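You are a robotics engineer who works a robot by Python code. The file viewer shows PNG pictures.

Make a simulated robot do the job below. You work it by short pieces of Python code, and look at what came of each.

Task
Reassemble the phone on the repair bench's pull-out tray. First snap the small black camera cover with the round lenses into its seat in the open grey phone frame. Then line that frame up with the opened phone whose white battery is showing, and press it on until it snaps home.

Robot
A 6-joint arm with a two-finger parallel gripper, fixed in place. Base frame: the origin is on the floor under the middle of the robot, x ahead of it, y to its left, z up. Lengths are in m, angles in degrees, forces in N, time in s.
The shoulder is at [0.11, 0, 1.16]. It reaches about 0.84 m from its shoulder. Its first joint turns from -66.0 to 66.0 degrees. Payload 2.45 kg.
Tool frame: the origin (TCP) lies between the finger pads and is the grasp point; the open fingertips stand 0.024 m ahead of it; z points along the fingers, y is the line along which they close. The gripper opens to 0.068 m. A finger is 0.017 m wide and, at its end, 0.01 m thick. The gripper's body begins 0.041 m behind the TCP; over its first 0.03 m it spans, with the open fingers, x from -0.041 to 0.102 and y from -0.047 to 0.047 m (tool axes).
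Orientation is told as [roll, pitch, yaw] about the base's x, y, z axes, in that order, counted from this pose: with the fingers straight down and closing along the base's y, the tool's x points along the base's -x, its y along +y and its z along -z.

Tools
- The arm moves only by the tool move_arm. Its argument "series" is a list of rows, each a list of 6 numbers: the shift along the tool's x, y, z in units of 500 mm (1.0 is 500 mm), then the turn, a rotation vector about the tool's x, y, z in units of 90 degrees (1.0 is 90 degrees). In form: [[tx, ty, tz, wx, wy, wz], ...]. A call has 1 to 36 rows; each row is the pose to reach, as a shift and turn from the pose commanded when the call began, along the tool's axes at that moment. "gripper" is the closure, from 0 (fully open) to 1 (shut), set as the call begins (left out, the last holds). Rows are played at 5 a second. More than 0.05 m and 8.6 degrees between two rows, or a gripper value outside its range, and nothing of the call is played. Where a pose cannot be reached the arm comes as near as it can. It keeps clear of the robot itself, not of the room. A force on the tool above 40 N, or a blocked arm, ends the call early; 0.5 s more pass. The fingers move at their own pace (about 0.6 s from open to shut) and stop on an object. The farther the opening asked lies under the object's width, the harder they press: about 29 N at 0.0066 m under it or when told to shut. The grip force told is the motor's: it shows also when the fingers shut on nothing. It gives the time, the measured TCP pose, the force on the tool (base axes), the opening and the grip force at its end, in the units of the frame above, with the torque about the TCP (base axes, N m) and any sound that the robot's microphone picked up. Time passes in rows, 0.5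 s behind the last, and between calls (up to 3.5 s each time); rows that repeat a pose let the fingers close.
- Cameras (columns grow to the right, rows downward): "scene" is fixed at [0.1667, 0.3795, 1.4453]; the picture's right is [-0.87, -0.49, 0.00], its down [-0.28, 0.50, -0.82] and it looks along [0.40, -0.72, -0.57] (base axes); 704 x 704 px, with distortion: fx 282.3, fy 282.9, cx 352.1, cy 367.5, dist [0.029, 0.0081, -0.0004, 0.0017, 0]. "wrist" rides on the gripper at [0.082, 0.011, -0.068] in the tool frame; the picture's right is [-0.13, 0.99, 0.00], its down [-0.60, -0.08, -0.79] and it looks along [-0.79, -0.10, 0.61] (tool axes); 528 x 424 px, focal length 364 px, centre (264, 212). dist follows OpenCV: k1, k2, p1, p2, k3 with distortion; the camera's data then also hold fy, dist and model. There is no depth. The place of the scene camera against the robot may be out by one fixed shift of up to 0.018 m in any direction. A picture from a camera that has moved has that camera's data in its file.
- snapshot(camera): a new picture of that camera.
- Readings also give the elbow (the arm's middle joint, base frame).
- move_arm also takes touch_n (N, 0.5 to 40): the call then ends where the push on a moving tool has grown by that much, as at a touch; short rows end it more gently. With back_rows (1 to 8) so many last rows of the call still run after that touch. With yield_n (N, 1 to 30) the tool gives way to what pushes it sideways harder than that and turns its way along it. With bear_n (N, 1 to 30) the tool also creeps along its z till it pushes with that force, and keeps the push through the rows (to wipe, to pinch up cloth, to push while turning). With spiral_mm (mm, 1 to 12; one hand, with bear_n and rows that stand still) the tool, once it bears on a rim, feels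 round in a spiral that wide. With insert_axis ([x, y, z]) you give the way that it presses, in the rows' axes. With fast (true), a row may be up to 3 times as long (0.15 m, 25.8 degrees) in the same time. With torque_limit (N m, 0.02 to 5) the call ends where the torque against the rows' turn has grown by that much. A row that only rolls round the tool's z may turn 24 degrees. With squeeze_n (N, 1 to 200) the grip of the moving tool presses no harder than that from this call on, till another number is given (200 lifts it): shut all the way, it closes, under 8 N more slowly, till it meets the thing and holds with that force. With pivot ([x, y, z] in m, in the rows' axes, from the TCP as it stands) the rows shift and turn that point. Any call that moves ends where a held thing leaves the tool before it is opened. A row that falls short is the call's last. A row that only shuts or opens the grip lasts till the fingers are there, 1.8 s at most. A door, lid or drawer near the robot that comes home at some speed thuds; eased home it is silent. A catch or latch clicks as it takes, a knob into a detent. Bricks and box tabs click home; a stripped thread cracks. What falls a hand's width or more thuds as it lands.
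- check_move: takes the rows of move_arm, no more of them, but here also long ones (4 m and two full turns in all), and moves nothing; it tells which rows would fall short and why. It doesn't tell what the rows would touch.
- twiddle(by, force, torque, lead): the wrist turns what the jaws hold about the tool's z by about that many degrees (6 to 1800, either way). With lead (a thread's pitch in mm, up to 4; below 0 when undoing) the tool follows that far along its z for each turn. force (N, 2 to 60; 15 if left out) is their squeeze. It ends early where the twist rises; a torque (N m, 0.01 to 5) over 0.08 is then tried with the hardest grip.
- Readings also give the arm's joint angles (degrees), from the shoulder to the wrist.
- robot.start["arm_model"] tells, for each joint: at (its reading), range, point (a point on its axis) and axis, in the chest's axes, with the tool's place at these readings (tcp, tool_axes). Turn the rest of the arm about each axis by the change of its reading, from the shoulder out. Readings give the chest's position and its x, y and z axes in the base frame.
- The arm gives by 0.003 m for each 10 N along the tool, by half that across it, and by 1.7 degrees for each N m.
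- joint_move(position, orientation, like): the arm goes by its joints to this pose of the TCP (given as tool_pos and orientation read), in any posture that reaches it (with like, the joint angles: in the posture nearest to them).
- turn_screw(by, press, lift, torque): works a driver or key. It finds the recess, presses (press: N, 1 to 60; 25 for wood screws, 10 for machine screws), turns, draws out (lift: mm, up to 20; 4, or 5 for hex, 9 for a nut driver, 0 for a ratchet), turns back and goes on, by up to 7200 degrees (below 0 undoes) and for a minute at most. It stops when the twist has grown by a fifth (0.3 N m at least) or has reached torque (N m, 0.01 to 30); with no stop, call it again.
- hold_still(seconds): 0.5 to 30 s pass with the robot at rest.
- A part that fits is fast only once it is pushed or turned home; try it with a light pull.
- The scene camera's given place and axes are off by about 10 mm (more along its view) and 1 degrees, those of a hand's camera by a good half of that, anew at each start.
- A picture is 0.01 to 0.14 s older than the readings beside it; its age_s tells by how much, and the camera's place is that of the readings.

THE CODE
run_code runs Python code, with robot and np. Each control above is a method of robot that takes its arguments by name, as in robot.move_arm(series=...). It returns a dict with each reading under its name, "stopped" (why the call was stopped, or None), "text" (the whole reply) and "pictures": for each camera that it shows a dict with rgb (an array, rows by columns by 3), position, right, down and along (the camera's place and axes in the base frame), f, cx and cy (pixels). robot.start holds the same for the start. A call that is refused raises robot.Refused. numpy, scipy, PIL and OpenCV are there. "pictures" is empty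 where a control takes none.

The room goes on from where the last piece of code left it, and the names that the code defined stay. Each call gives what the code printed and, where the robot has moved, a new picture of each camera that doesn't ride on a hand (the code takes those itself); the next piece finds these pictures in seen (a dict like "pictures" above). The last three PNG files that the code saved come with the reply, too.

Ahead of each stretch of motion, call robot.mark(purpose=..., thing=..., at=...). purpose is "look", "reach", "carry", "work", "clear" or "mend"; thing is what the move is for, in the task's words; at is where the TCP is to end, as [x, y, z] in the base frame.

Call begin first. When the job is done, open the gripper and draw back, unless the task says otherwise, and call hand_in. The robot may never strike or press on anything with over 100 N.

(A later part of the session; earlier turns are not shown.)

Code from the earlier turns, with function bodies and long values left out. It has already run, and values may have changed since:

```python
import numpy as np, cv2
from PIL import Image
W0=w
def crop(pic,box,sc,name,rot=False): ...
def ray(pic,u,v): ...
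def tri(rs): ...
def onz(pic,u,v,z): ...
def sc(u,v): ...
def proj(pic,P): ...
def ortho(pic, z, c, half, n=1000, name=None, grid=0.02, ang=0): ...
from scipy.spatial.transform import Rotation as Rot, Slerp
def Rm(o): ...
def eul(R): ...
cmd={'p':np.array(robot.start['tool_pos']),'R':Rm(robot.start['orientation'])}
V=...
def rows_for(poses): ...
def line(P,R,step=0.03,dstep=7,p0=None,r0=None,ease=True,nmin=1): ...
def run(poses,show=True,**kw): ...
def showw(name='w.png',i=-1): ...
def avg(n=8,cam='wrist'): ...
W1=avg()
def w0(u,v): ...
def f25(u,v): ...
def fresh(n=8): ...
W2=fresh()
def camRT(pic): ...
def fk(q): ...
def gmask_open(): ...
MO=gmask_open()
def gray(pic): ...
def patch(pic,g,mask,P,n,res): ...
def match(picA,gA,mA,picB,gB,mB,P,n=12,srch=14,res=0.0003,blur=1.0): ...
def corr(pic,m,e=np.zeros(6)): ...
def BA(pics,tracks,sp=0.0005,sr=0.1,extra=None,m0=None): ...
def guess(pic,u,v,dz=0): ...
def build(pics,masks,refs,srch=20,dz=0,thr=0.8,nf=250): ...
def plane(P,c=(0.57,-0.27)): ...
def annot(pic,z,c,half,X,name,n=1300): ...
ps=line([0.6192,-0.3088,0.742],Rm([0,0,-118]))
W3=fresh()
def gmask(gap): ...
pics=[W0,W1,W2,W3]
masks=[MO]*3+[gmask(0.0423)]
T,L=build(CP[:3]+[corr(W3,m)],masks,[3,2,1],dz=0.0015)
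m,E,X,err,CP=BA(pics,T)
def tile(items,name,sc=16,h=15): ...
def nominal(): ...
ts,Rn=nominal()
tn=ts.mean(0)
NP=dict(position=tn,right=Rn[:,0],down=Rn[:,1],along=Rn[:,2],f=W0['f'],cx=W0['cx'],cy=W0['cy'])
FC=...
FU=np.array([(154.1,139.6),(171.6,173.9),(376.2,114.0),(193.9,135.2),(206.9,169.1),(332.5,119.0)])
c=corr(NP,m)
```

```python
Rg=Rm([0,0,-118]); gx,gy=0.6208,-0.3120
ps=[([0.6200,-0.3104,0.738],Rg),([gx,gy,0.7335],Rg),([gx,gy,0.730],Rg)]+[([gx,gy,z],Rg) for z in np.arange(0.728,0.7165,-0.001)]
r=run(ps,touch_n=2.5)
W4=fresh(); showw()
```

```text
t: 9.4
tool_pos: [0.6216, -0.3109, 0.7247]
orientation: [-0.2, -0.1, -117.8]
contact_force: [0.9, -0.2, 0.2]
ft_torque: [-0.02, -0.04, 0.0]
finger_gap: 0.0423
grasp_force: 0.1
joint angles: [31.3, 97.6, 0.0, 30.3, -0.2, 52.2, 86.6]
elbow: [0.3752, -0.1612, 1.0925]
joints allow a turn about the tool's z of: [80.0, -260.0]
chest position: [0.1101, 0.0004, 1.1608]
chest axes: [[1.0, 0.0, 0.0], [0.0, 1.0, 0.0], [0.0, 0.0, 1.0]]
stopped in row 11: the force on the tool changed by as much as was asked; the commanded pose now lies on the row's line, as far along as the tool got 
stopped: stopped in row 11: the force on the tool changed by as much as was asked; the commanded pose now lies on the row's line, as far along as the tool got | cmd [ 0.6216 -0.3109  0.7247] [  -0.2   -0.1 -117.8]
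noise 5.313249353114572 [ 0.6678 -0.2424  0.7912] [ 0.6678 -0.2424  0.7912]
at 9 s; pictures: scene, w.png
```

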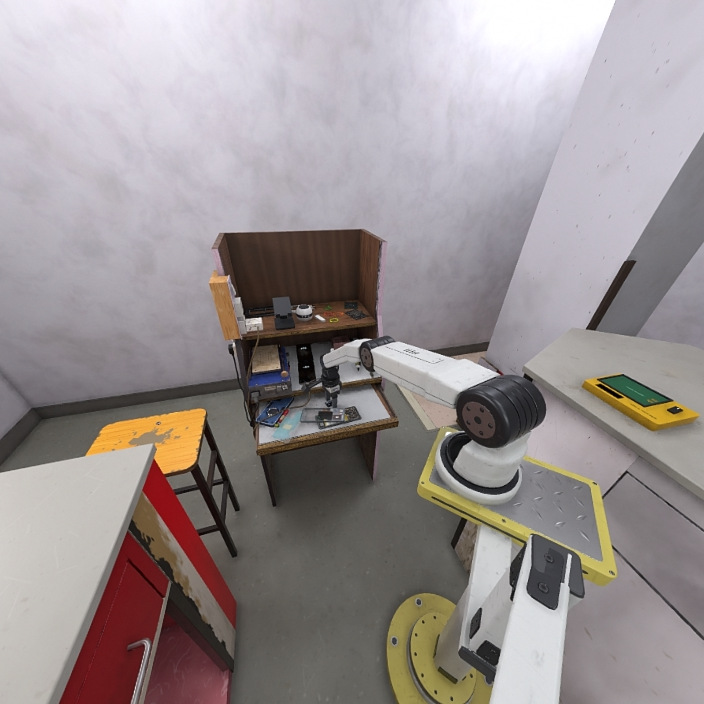

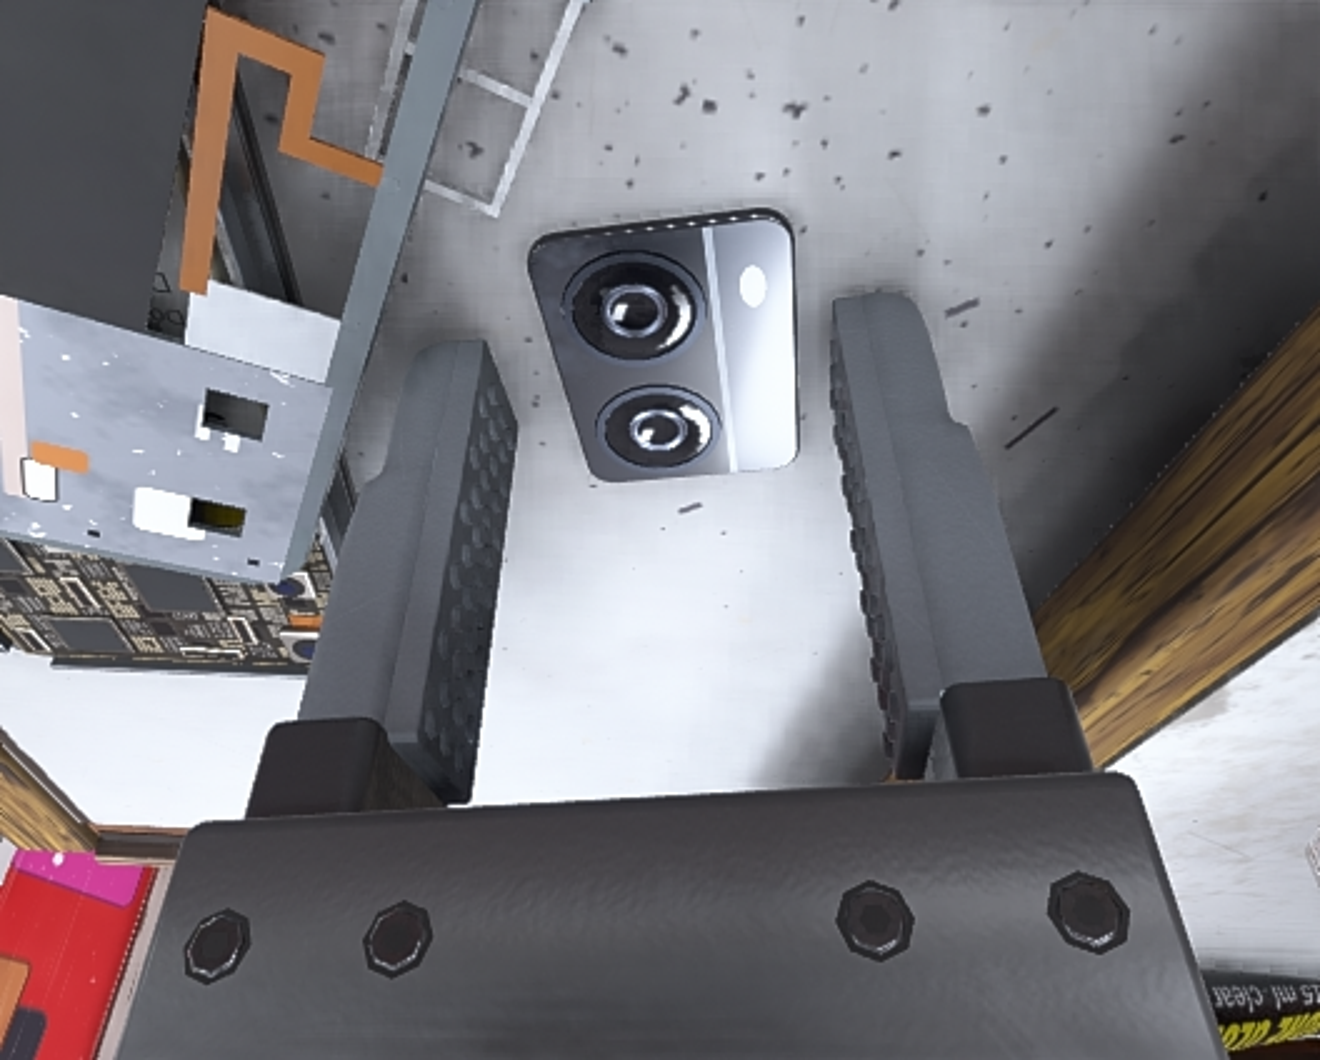

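```python
cmd['p']=np.array([gx,gy,0.7245]);cmd['R']=Rg
ps=[([gx,gy,0.7243],Rg)]*5
r=run(ps,gripper=1.0,squeeze_n=12)
W5=fresh(); showw()
```

```text
t: 11.2
tool_pos: [0.6211, -0.3107, 0.7246]
orientation: [-0.1, -0.1, -117.8]
contact_force: [-0.4, 1.2, 4.2]
mean force: [-0.57, 0.04, 2.5]
ft_torque: [-0.01, 0.0, -0.01]
finger_gap: 0.0303
grasp_force: 10.6
joint angles: [31.3, 97.3, 0.0, 31.1, -0.2, 51.7, 86.6]
elbow: [0.3744, -0.1612, 1.09]
joints allow a turn about the tool's z of: [80.0, -260.0]
chest position: [0.11, 0.0004, 1.1608]
chest axes: [[1.0, 0.0, 0.0001], [0.0, 1.0, 0.0], [-0.0001, 0.0, 1.0]] 
stopped: None | cmd [ 0.6208 -0.312   0.7243] [   0.    0. -118.]
noise 6.385630845884518 [ 0.668  -0.2427  0.7916] [ 0.668  -0.2427  0.7916]
at 11 s; pictures: scene, w.png
```

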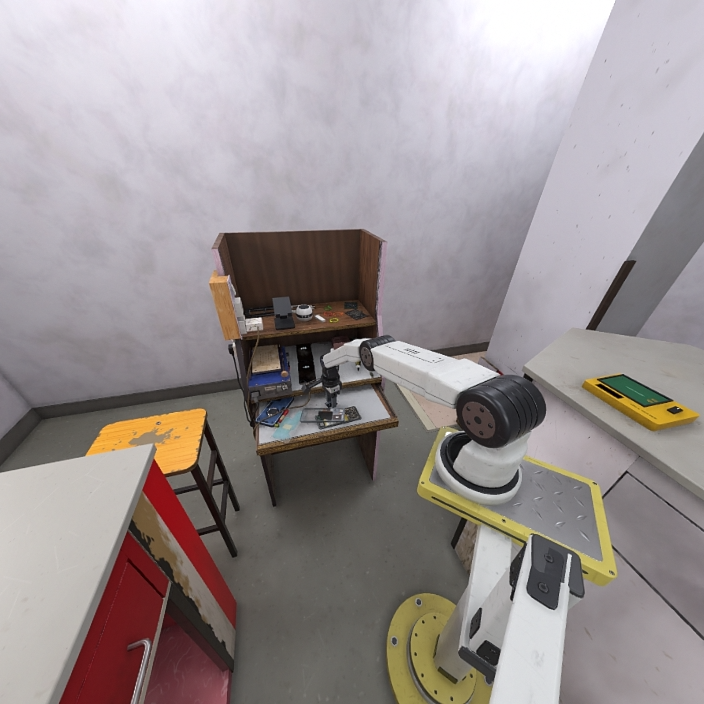

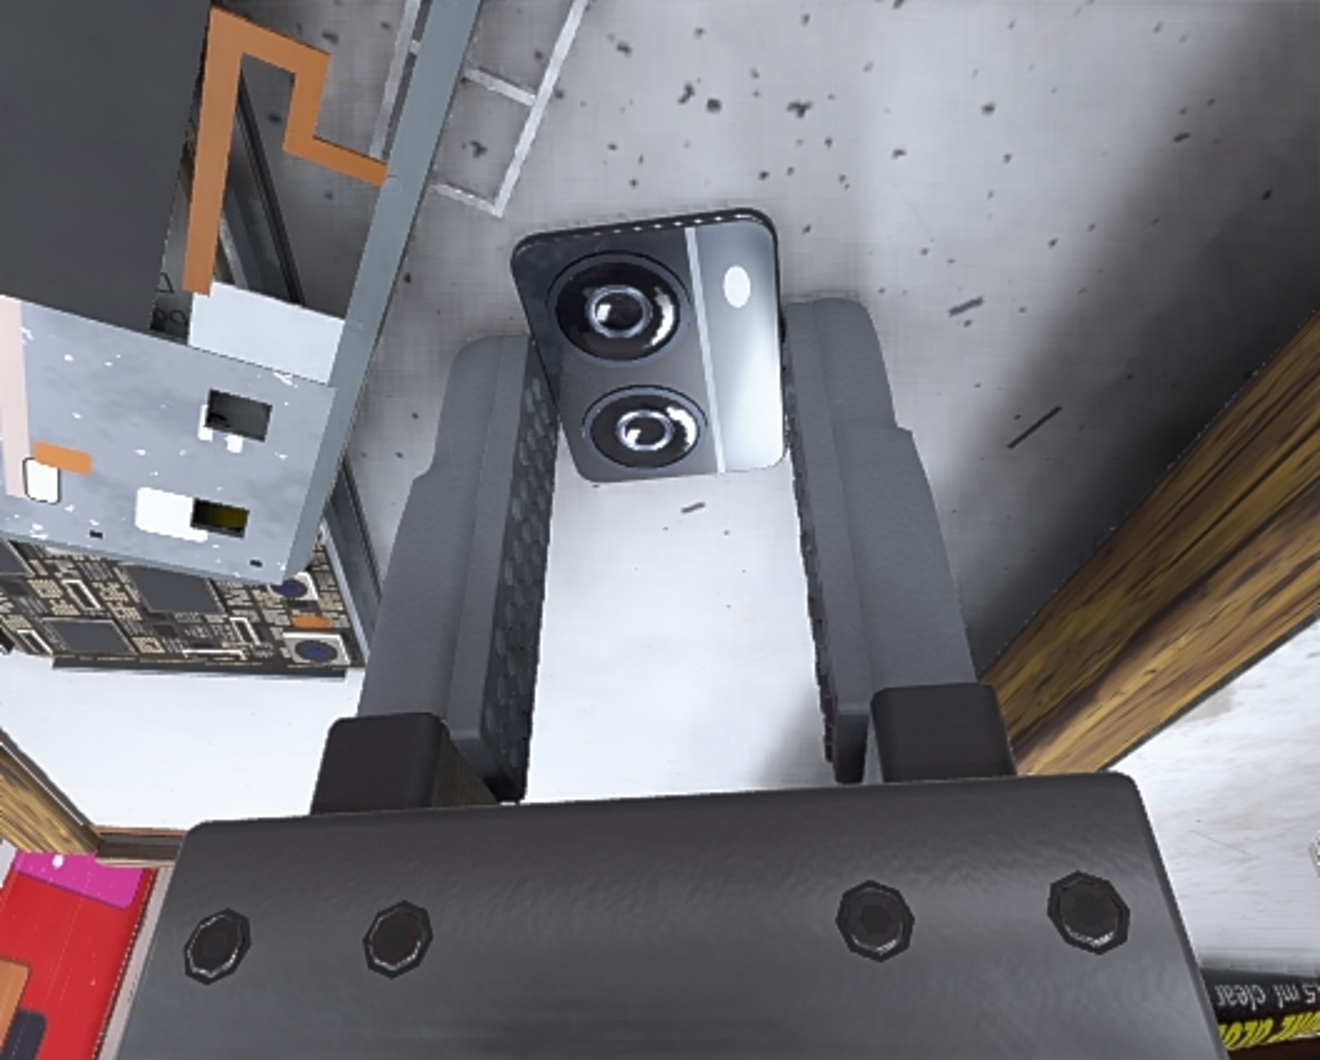

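```python
pics=[W0,W1,W2,W3,W4,W5];masks=[MO]*3+[gmask(0.0423)]*2+[gmask(0.0303)]
T,L=build(CP[:4]+[corr(W4,m),corr(W5,m)],masks,[4,3,2,1],dz=0.0015)
# drop the cover from view 5
for t in T:
    if 5 in t and 195<t[5][0]<322 and 75<t[5][1]<198: del t[5]
keep=[i for i,t in enumerate(T) if len(t)>1 and set(t)!={4,5}]; T=[T[i] for i in keep];L=L[keep]
m,E,X,err,CP=BA(pics,T)
for l in 'fpt': print(l,plane(X[(L==l)&(err<.6)]))
ts,Rn=nominal(); print(ts); tn=ts.mean(0)
NP=dict(position=tn,right=Rn[:,0],down=Rn[:,1],along=Rn[:,2],f=W0['f'],cx=W0['cx'],cy=W0['cy'])
c=corr(NP,m);print(c['position'])
zt=plane(X[(L=='t')&(err<.6)],(0.62,-0.31))[0][2];print(zt)
for uv in FU[3:]: print(onz(CP[4],*uv,zt))
print(np.linalg.norm(onz(CP[4],*FU[3],zt)-onz(CP[4],*FU[5],zt)))
annot(CP[3],0.7025,(0.61,-0.30),0.06,X[err<.6],'a.png')
crop(W5,(195,75,325,200),9,'w.png')
```

```text
Traceback (most recent call last):
  File "code17", line 8, in <module>
    m,E,X,err,CP=BA(pics,T)
                 ~~^^^^^^^^
  File "code10", line 62, in BA
    dx=-np.linalg.solve(H+lam*np.diag(np.diag(H)),g)
        ~~~~~~~~~~~~~~~^^^^^^^^^^^^^^^^^^^^^^^^^^^^^
numpy.linalg.LinAlgError: Singular matrix
at 11 s; pictures: none, as the robot has not moved
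```

```python
def clean(T,L,cps):
    keep=[]
    for i,t in enumerate(T):
        if len(t)<2: continue
        rs=[ray(cps[k],*uv) for k,uv in t.items()]
        ang=max(np.degrees(np.arccos(np.clip(a[1]@b[1],-1,1))) for a in rs for b in rs)
        if ang<4: continue
        P,e=tri(rs)
        if 0.69<P[2]<0.73 and max(e)<0.0008: keep.append(i)
    return [T[i] for i in keep],L[keep]
T,L=clean(T,L,CP[:4]+[corr(W4,m),corr(W5,m)])
m,E,X,err,CP=BA(pics,T)
for l in 'fpt': print(l,plane(X[(L==l)&(err<.6)]))
ts,Rn=nominal(); print(ts); tn=ts.mean(0)
NP=dict(position=tn,right=Rn[:,0],down=Rn[:,1],along=Rn[:,2],f=W0['f'],cx=W0['cx'],cy=W0['cy'])
c=corr(NP,m);print(c['position'])
zt=plane(X[(L=='t')&(err<.6)],(0.62,-0.31))[0][2];print(zt)
for uv in FU[3:]: print(onz(CP[4],*uv,zt))
print(np.linalg.norm(onz(CP[4],*FU[3],zt)-onz(CP[4],*FU[5],zt)))
annot(CP[3],0.7025,(0.61,-0.30),0.06,X[err<.6],'a.png')
crop(W5,(195,75,325,200),9,'w.png')
```

```text
n [132, 161, 144, 119, 97, 66] med px [0.16, 0.12, 0.12, 0.12, 0.12, 0.09]
mount mm [-0.522   1.6613  0.7818] deg [-0.2253 -0.2727  0.285 ] f -0.0009342529166634126 sd [0.9847 2.4419 1.952 ] [0.0924 0.2201 0.2143]
[[-0.19  0.07 -0.05 -0.01 -0.02  0.03]
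 [-0.02 -0.03  0.19  0.01  0.07 -0.12]
 [ 0.37  0.1  -0.57 -0.05 -0.03  0.08]
 [-0.46 -0.33  0.18  0.05 -0.09  0.03]
 [ 0.66  0.34 -0.03 -0.01  0.01  0.01]
 [-0.37 -0.09  0.29 -0.01  0.04 -0.02]]
f (array([-0.0577,  0.0195,  0.716 ]), np.float64(0.0001080941473828867))
p (array([0.0101, 0.0066, 0.7087]), np.float64(0.00047856409887514495))
t (array([-0.0369, -0.0121,  0.7058]), np.float64(0.0007283066838981722))
[[ 0.0839  0.0117 -0.0683]
 [ 0.0842  0.0105 -0.0671]
 [ 0.0828  0.0103 -0.0666]
 [ 0.0825  0.0105 -0.0674]
 [ 0.0823  0.0089 -0.0668]
 [ 0.0821  0.0102 -0.0677]]
[ 0.0814  0.0096 -0.0682]
0.7044029096142821
[ 0.6047 -0.2928  0.7044]
[ 0.5977 -0.3063  0.7044]
[ 0.6429 -0.3123  0.7044]
0.04286994536958269
at 11 s; pictures: a.png, w.png
```

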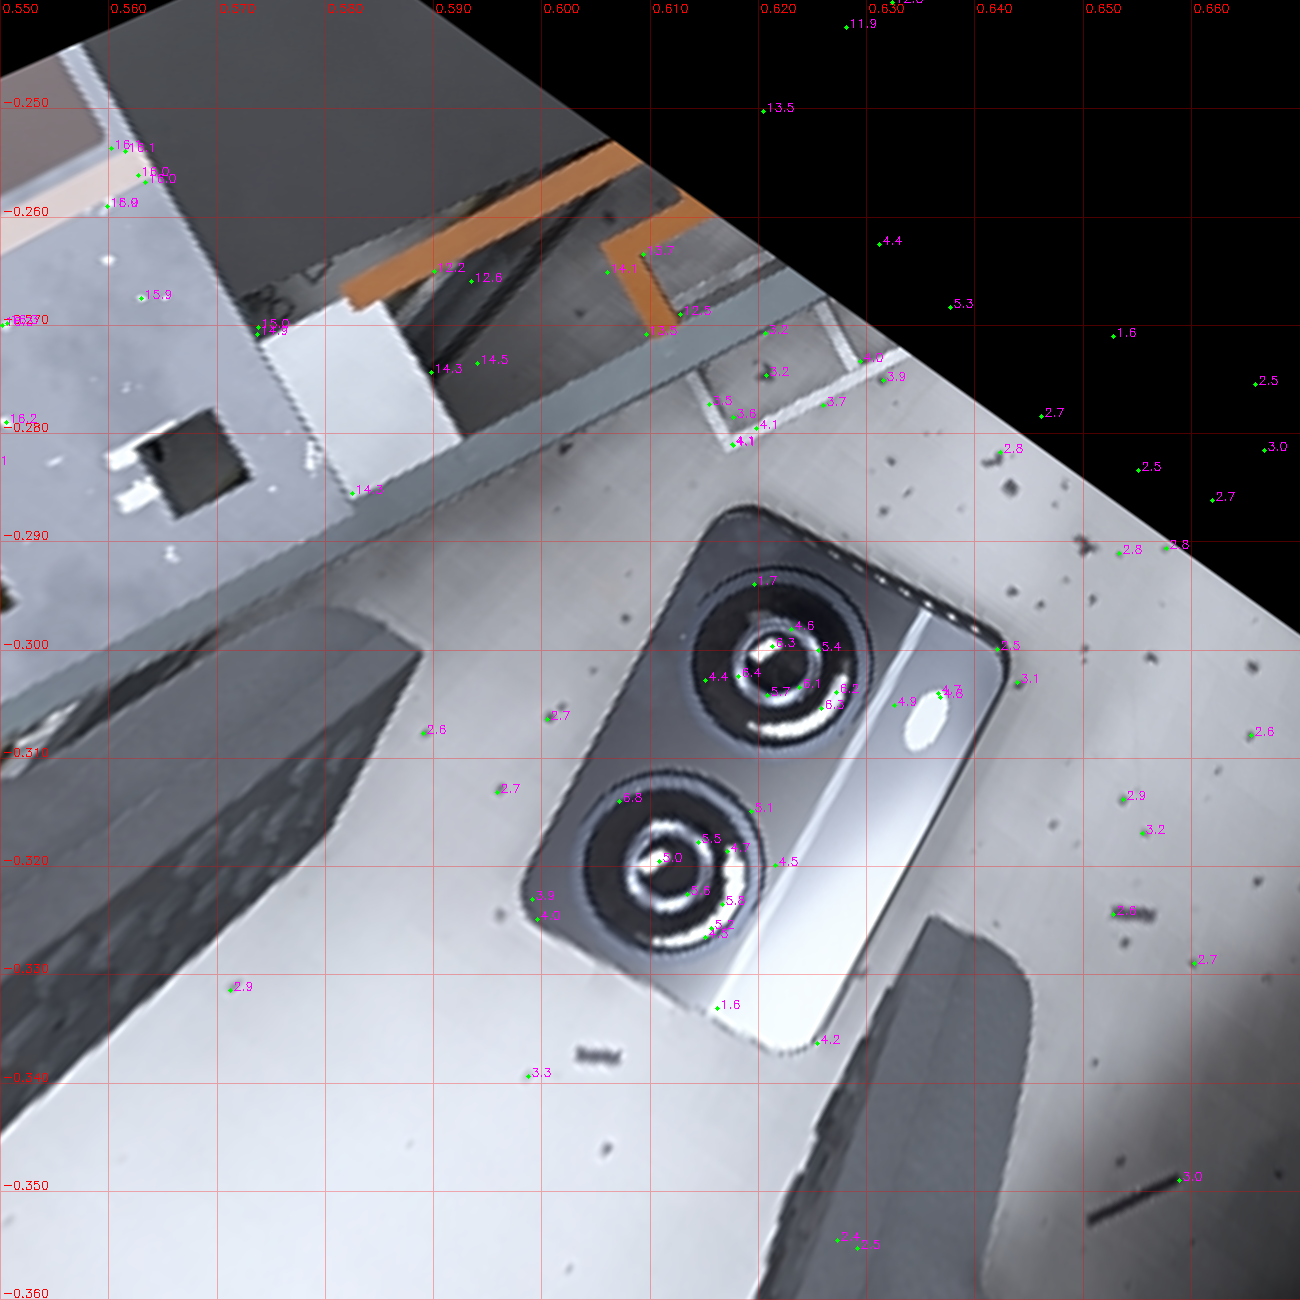

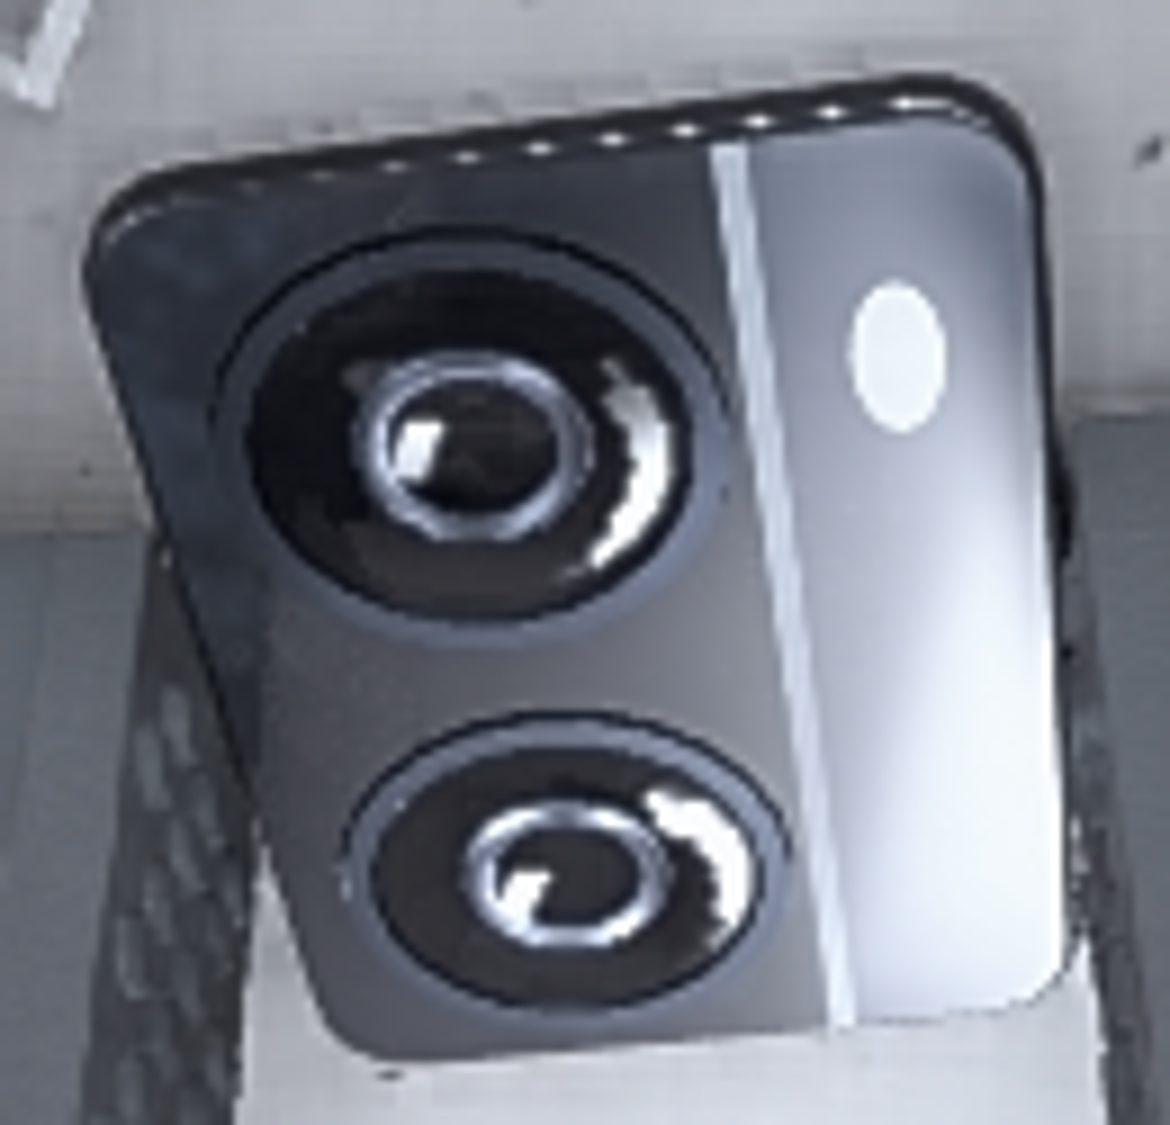

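```python
ZT=0.7027
def orthoP(pic,O,R,xr,yr,ppm=10,name=None,grid=5,h=0):
    xs=np.arange(xr[0]*ppm,xr[1]*ppm)/ppm*1e-3; ys=np.arange(yr[1]*ppm,yr[0]*ppm,-1)/ppm*1e-3
    A,B=np.meshgrid(xs,ys); P=O+A[...,None]*R[:,0]+B[...,None]*R[:,1]+h*R[:,2]
    uv=proj(pic,P).astype(np.float32); o=cv2.remap(pic['rgb'],uv[...,0],uv[...,1],cv2.INTER_CUBIC)
    if grid:
        ov=o.copy()
        for g in np.arange(np.ceil(xr[0]/grid)*grid,xr[1],grid):
            u=int(round((g-xr[0])*ppm));cv2.line(ov,(u,0),(u,5000),(255,0,0),1)
            for q in(o,ov):cv2.putText(q,'%d'%g,(u+2,12),0,0.4,(255,0,0),1)
        for g in np.arange(np.ceil(yr[0]/grid)*grid,yr[1],grid):
            v=int(round((yr[1]-g)*ppm));cv2.line(ov,(0,v),(5000,v),(255,0,0),1)
            for q in(o,ov):cv2.putText(q,'%d'%g,(2,v-2),0,0.4,(255,0,0),1)
        o=cv2.addWeighted(o,.65,ov,.35,0)
    if name: Image.fromarray(o).save(name)
    return o
ok=(L=='f')&(err<.5)&(X[:,0]<0.585)&(X[:,2]>0.713)
kf,_=plane(X[ok]);print(kf,_,ok.sum())
def frameR(k,ang):
    n=np.array([-k[0],-k[1],1]);n/=np.linalg.norm(n); a=np.array([np.cos(np.radians(ang)),np.sin(np.radians(ang)),0]); a[2]=k[0]*a[0]+k[1]*a[1];a/=np.linalg.norm(a)
    return np.stack([a,np.cross(n,a),n],1)
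def onplane(pic,u,v,O,n):
    o,d=ray(pic,u,v); return o+d*((O-o)@n)/(d@n)
RF=frameR(kf,30);O0=np.array([0.57,-0.27,kf[2]])
def c2(u,v): return (170+(u+.5)/7-.5,(v+.5)/7-.5)
H1=np.array([onplane(CP[2],*c2(*a),O0,RF[:,2]) for a in [(502,787),(608,752),(641,836),(538,865)]])
H2=np.array([onplane(CP[2],*c2(*a),O0,RF[:,2]) for a in [(833,683),(951,648),(972,739),(862,771)]])
h1,h2=H1.mean(0),H2.mean(0);print(h1,h2,np.linalg.norm(h2-h1),np.degrees(np.arctan2(*(h2-h1)[[1,0]])))
OF=(h1+h2)/2
orthoP(CP[2],OF,RF,(-30,80),(-20,50),12,'a.png');orthoP(CP[4],OF,RF,(-30,80),(-20,50),12,'b.png');orthoP(CP[1],OF,RF,(-35,145),(-20,70),8,'w.png');
```

```text
[-0.058   0.0184  0.716 ] 7.005907211021789e-05 45
[ 0.561  -0.2878  0.7162] [ 0.5795 -0.2778  0.7153] 0.021017233196161042 28.412695731843886
at 11 s; pictures: a.png, b.png, w.png
```

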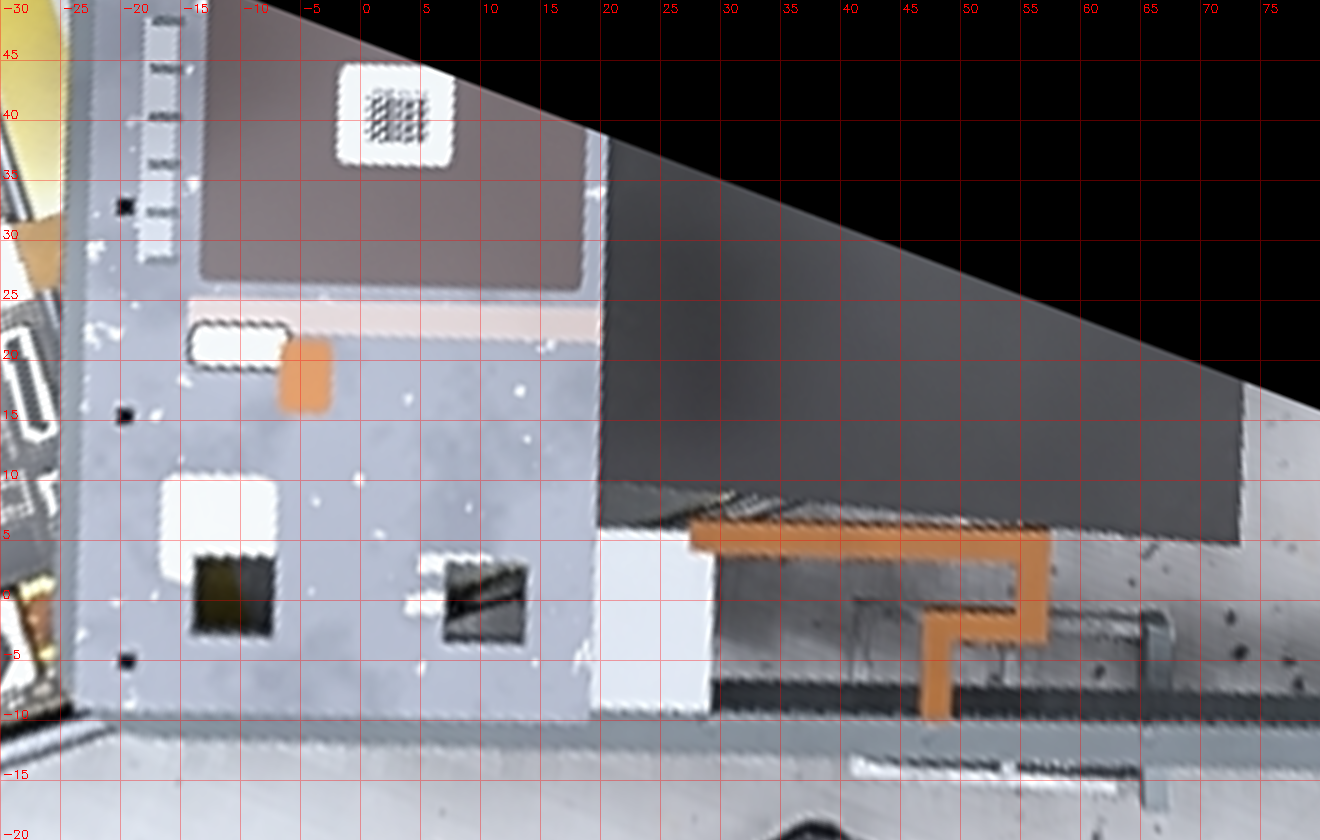

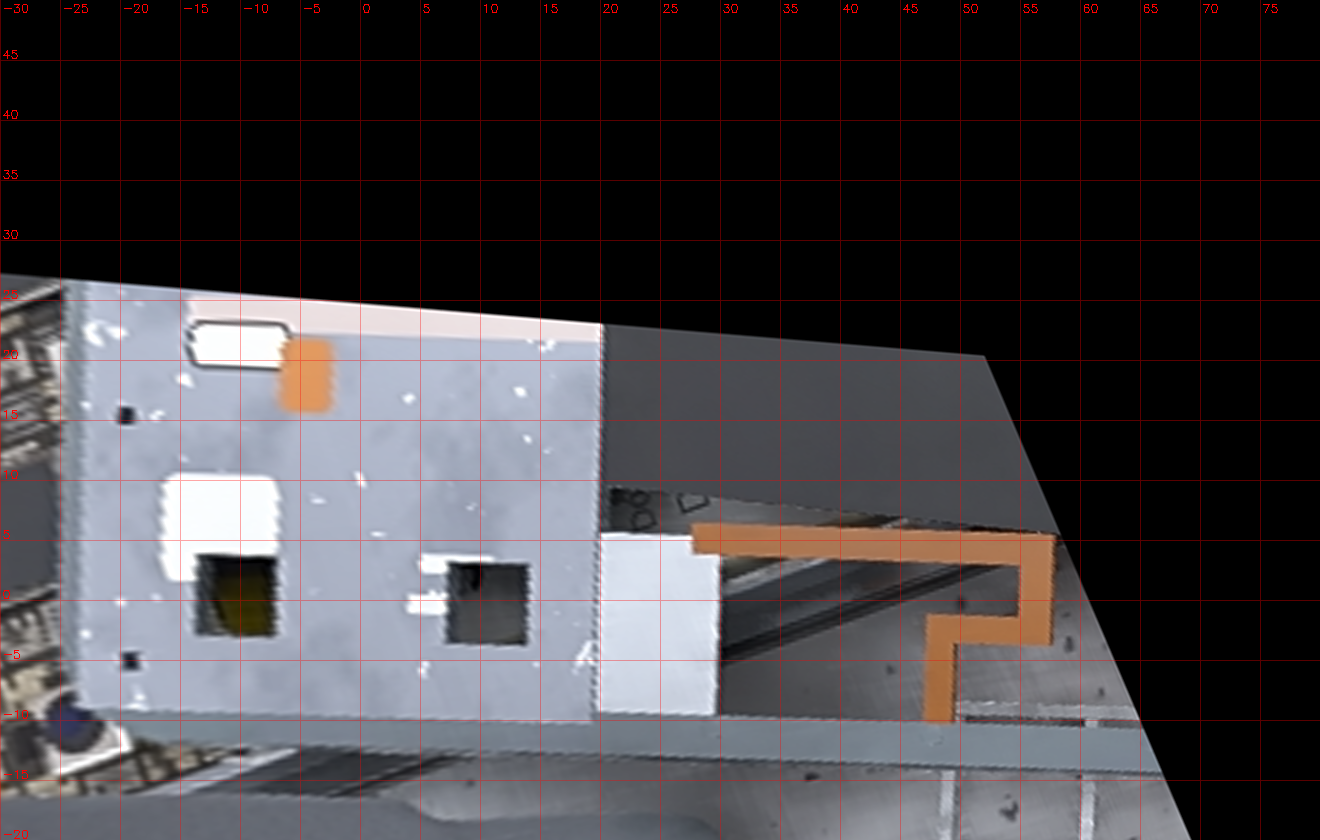

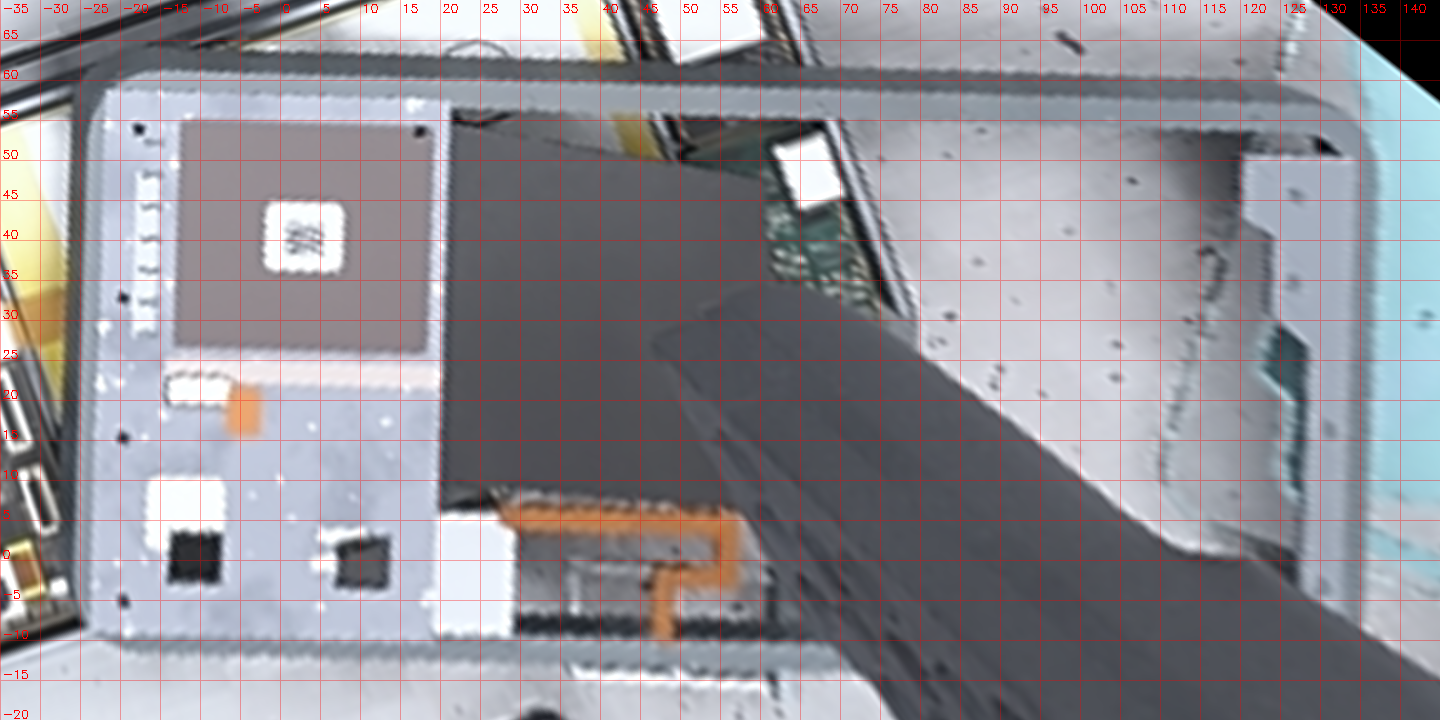

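```python
RF=frameR(kf,28.5)
def T4(R,p): M=np.eye(4);M[:3,:3]=R;M[:3,3]=p;return M
def Tc(pic): return T4(*camRT(pic))
def c5(u,v): return (195+(u+.5)/9-.5,75+(v+.5)/9-.5)
def circ(pts):
    P=np.array(pts)[:,:2]; k=np.linalg.lstsq(np.c_[2*P,np.ones(len(P))],(P**2).sum(1),rcond=None)[0]; return k[:2],np.sqrt(k[2]+k[:2]@k[:2])
l1=circ([onz(CP[5],*c5(*a),0.7053) for a in [(245,440),(470,267),(692,450),(480,622)]]);l2=circ([onz(CP[5],*c5(*a),0.7053) for a in [(368,872),(565,742),(762,875),(570,1009)]])
print(l1,l2,np.linalg.norm(l1[0]-l2[0]),np.degrees(np.arctan2(*(l2[0]-l1[0])[::-1])))
OC=np.r_[(l1[0]+l2[0])/2,ZT]; RC=frameR([0,0],-117.9)
orthoP(CP[5],OC,RC,(-30,30),(-20,30),16,'a.png',h=0.002)
T_cam_cov=np.linalg.inv(Tc(CP[5]))@T4(RC,OC); T_tool_cam=Tc(c)
T_tool_cov=T_tool_cam@T_cam_cov; print(T_tool_cov)
Tt=T4(RF,OF)@np.linalg.inv(T_tool_cov); print(Tt[:3,3],eul(Tt[:3,:3]))
robot.mark(purpose='carry',thing='small black camera cover',at=[float(x) for x in Tt[:3,3]])
ps=[([gx,gy,0.727],Rg),([gx,gy,0.733],Rg),([gx-0.001,gy+0.0005,0.742],Rm([0,0,-116]))]
ps+=[([gx-0.003,gy+0.002,0.751],Rm([0,0,-111])),([gx-0.006,gy+0.004,0.758],Rm([0,0,-104]))]
ps+=line([0.598,-0.297,0.772],Rm([0,0,-50]),p0=ps[-1][0],r0=ps[-1][1],ease=False,dstep=8)
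r=run(ps); W6=fresh(); showw()
```

```text
(array([ 0.6207, -0.2985]), np.float64(0.007438471400839732)) (array([ 0.611 , -0.3169]), np.float64(0.007480741050719604)) 0.020854690796535486 -117.65443860412265
Traceback (most recent call last):
  File "code20", line 10, in <module>
    OC=np.r_[(l1[0]+l2[0])/2,ZT]; RC=frameR([0,0],-117.9)
                                     ~~~~~~^^^^^^^^^^^^^^
  File "code19", line 21, in frameR
    n=np.array([-k[0],-k[1],1]);n/=np.linalg.norm(n); a=np.array([np.cos(np.radians(ang)),np.sin(np.radians(ang)),0]); a[2]=k[0]*a[0]+k[1]*a[1];a/=np.linalg.norm(a)
                                ^^^^^^^^^^^^^^^^^^^^
numpy._core._exceptions._UFuncOutputCastingError: Cannot cast ufunc 'divide' output from dtype('float64') to dtype('int64') with casting rule 'same_kind'
at 11 s; pictures: none, as the robot has not moved
```

```python
RC=frameR([0.,0.],-117.8)
orthoP(CP[5],OC,RC,(-30,30),(-20,30),16,'a.png',h=0.002)
T_cam_cov=np.linalg.inv(Tc(CP[5]))@T4(RC,OC); T_tool_cam=Tc(c)
T_tool_cov=T_tool_cam@T_cam_cov; print(T_tool_cov)
Tt=T4(RF,OF)@np.linalg.inv(T_tool_cov); print(Tt[:3,3],eul(Tt[:3,:3]))
robot.mark(purpose='carry',thing='small black camera cover',at=[float(x) for x in Tt[:3,3]])
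ps=[([gx,gy,0.727],Rg),([gx,gy,0.733],Rg),([gx-0.001,gy+0.0005,0.742],Rm([0,0,-116]))]
ps+=[([gx-0.003,gy+0.002,0.751],Rm([0,0,-111])),([gx-0.006,gy+0.004,0.758],Rm([0,0,-104]))]
ps+=line([0.598,-0.297,0.772],Rm([0,0,-50]),p0=ps[-1][0],r0=ps[-1][1],ease=False,dstep=8)
r=run(ps); W6=fresh(); showw()
```

```text
[[-1.      0.0006 -0.0019  0.0014]
 [ 0.0006  1.      0.0001 -0.005 ]
 [ 0.0019  0.0001 -1.      0.0215]
 [ 0.      0.      0.      1.    ]]
[ 0.5703 -0.2781  0.7374] [ 2.5114  2.3119 28.4638]
t: 14.0
tool_pos: [0.5973, -0.2972, 0.77]
orientation: [0.0, -0.2, -49.8]
contact_force: [-0.2, 0.9, 0.0]
ft_torque: [-0.02, 0.03, 0.01]
finger_gap: 0.0303
grasp_force: 10.3
joint angles: [31.3, 81.2, 0.0, 56.3, 0.0, 42.5, 18.5]
elbow: [0.3791, -0.163, 1.1799]
joints allow a turn about the tool's z of: [150.0, -190.0]
chest position: [0.1101, 0.0004, 1.1608]
chest axes: [[1.0, 0.0, 0.0], [0.0, 1.0, 0.0], [0.0, 0.0, 1.0]] 
stopped: None | cmd [ 0.598 -0.297  0.772] [  0.   0. -50.]
noise 5.095021648405086 [ 0.5525 -0.2265  0.837 ] [ 0.5525 -0.2265  0.837 ]
at 14 s; pictures: scene, a.png, w.png
```

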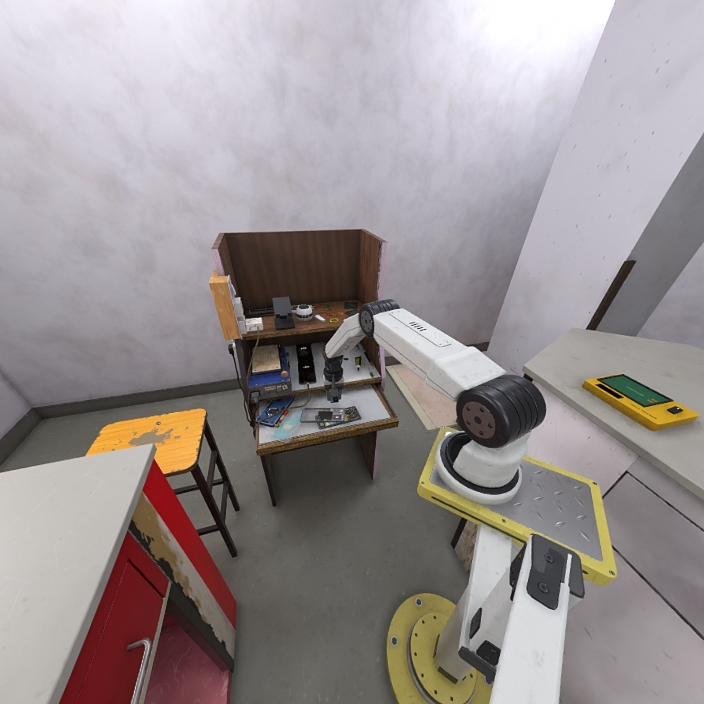

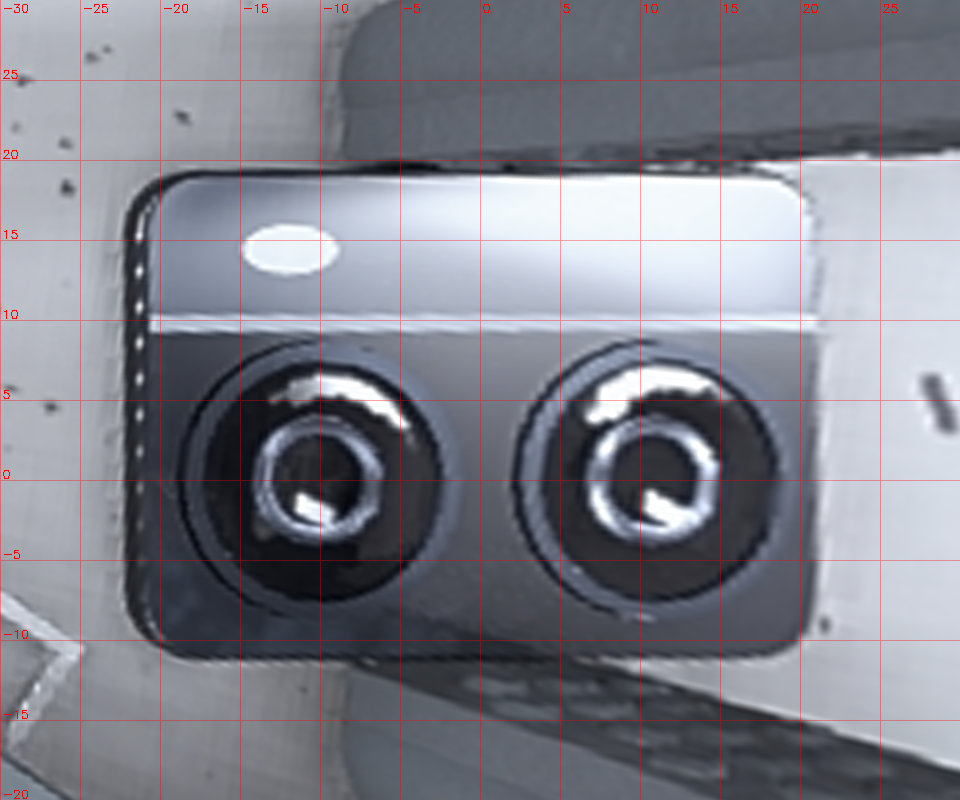

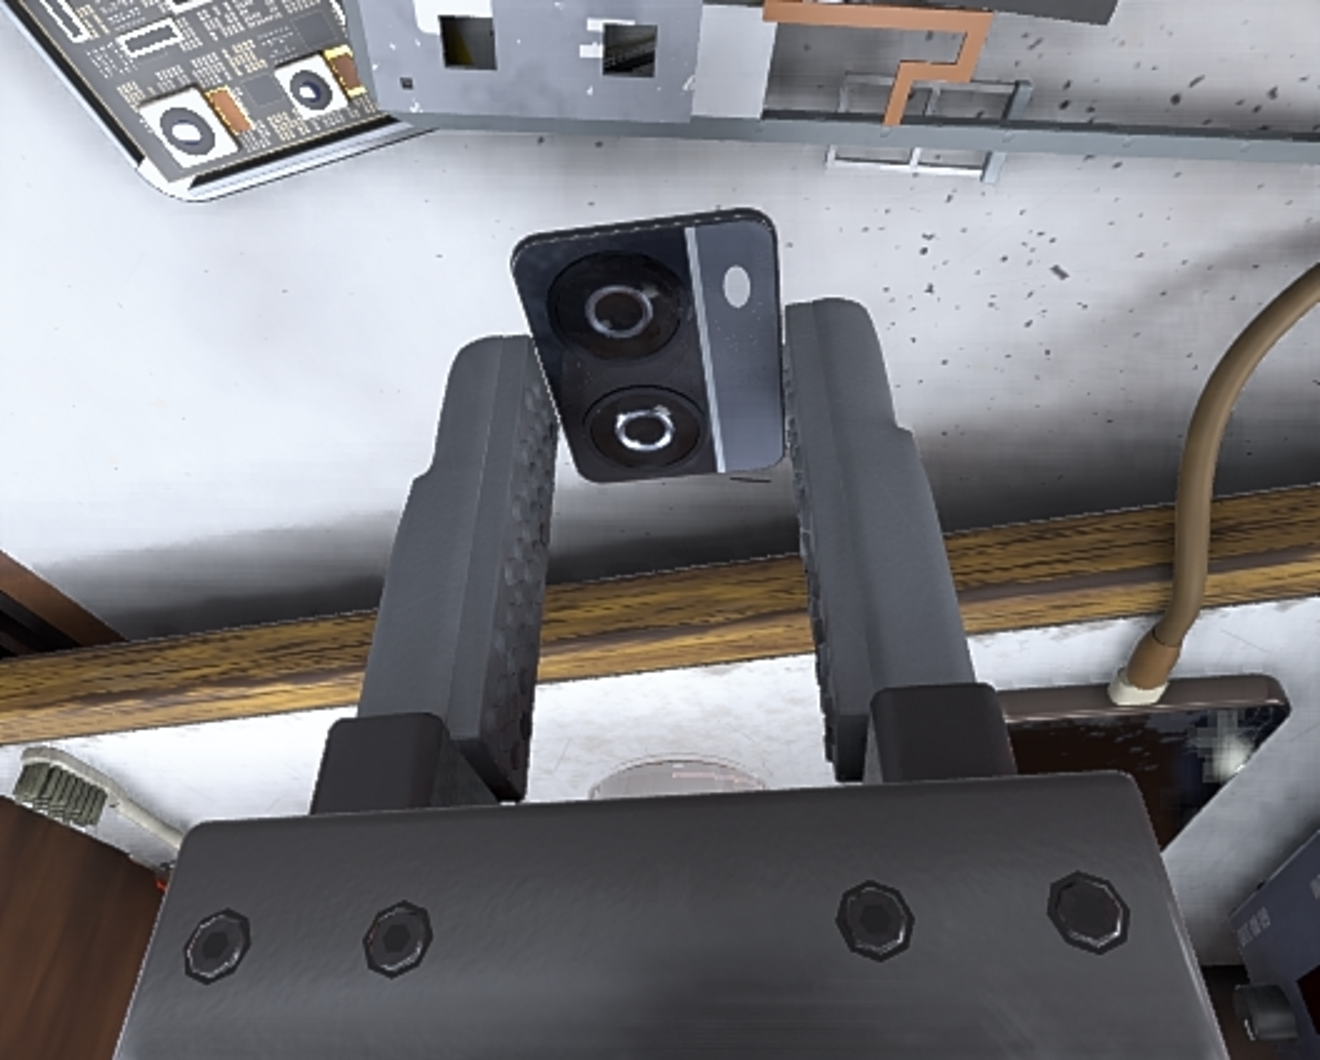

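```python
ps=line(Tt[:3,3]+0.020*RF[:,2],Tt[:3,:3],dstep=8)
r=run(ps); W7=fresh(); showw()
```

```text
t: 17.0
tool_pos: [0.5707, -0.2782, 0.7561]
orientation: [2.6, 2.4, 28.6]
contact_force: [0.3, -0.5, 0.4]
ft_torque: [-0.02, 0.02, 0.0]
finger_gap: 0.0303
grasp_force: 10.2
joint angles: [30.9, 79.8, 0.0, 62.7, -1.3, 40.8, -58.4]
elbow: [0.3829, -0.1626, 1.1879]
joints allow a turn about the tool's z of: [230.0, -110.0]
chest position: [0.1101, 0.0004, 1.1608]
chest axes: [[1.0, 0.0, 0.0], [0.0, 1.0, 0.0], [0.0, 0.0, 1.0]] 
stopped: None | cmd [ 0.5715 -0.2785  0.7573] [ 2.5114  2.3119 28.4638]
noise 3.8778945186987395 [ 0.4962 -0.3095  0.8272] [ 0.4962 -0.3095  0.8272]
at 17 s; pictures: scene, w.png
```

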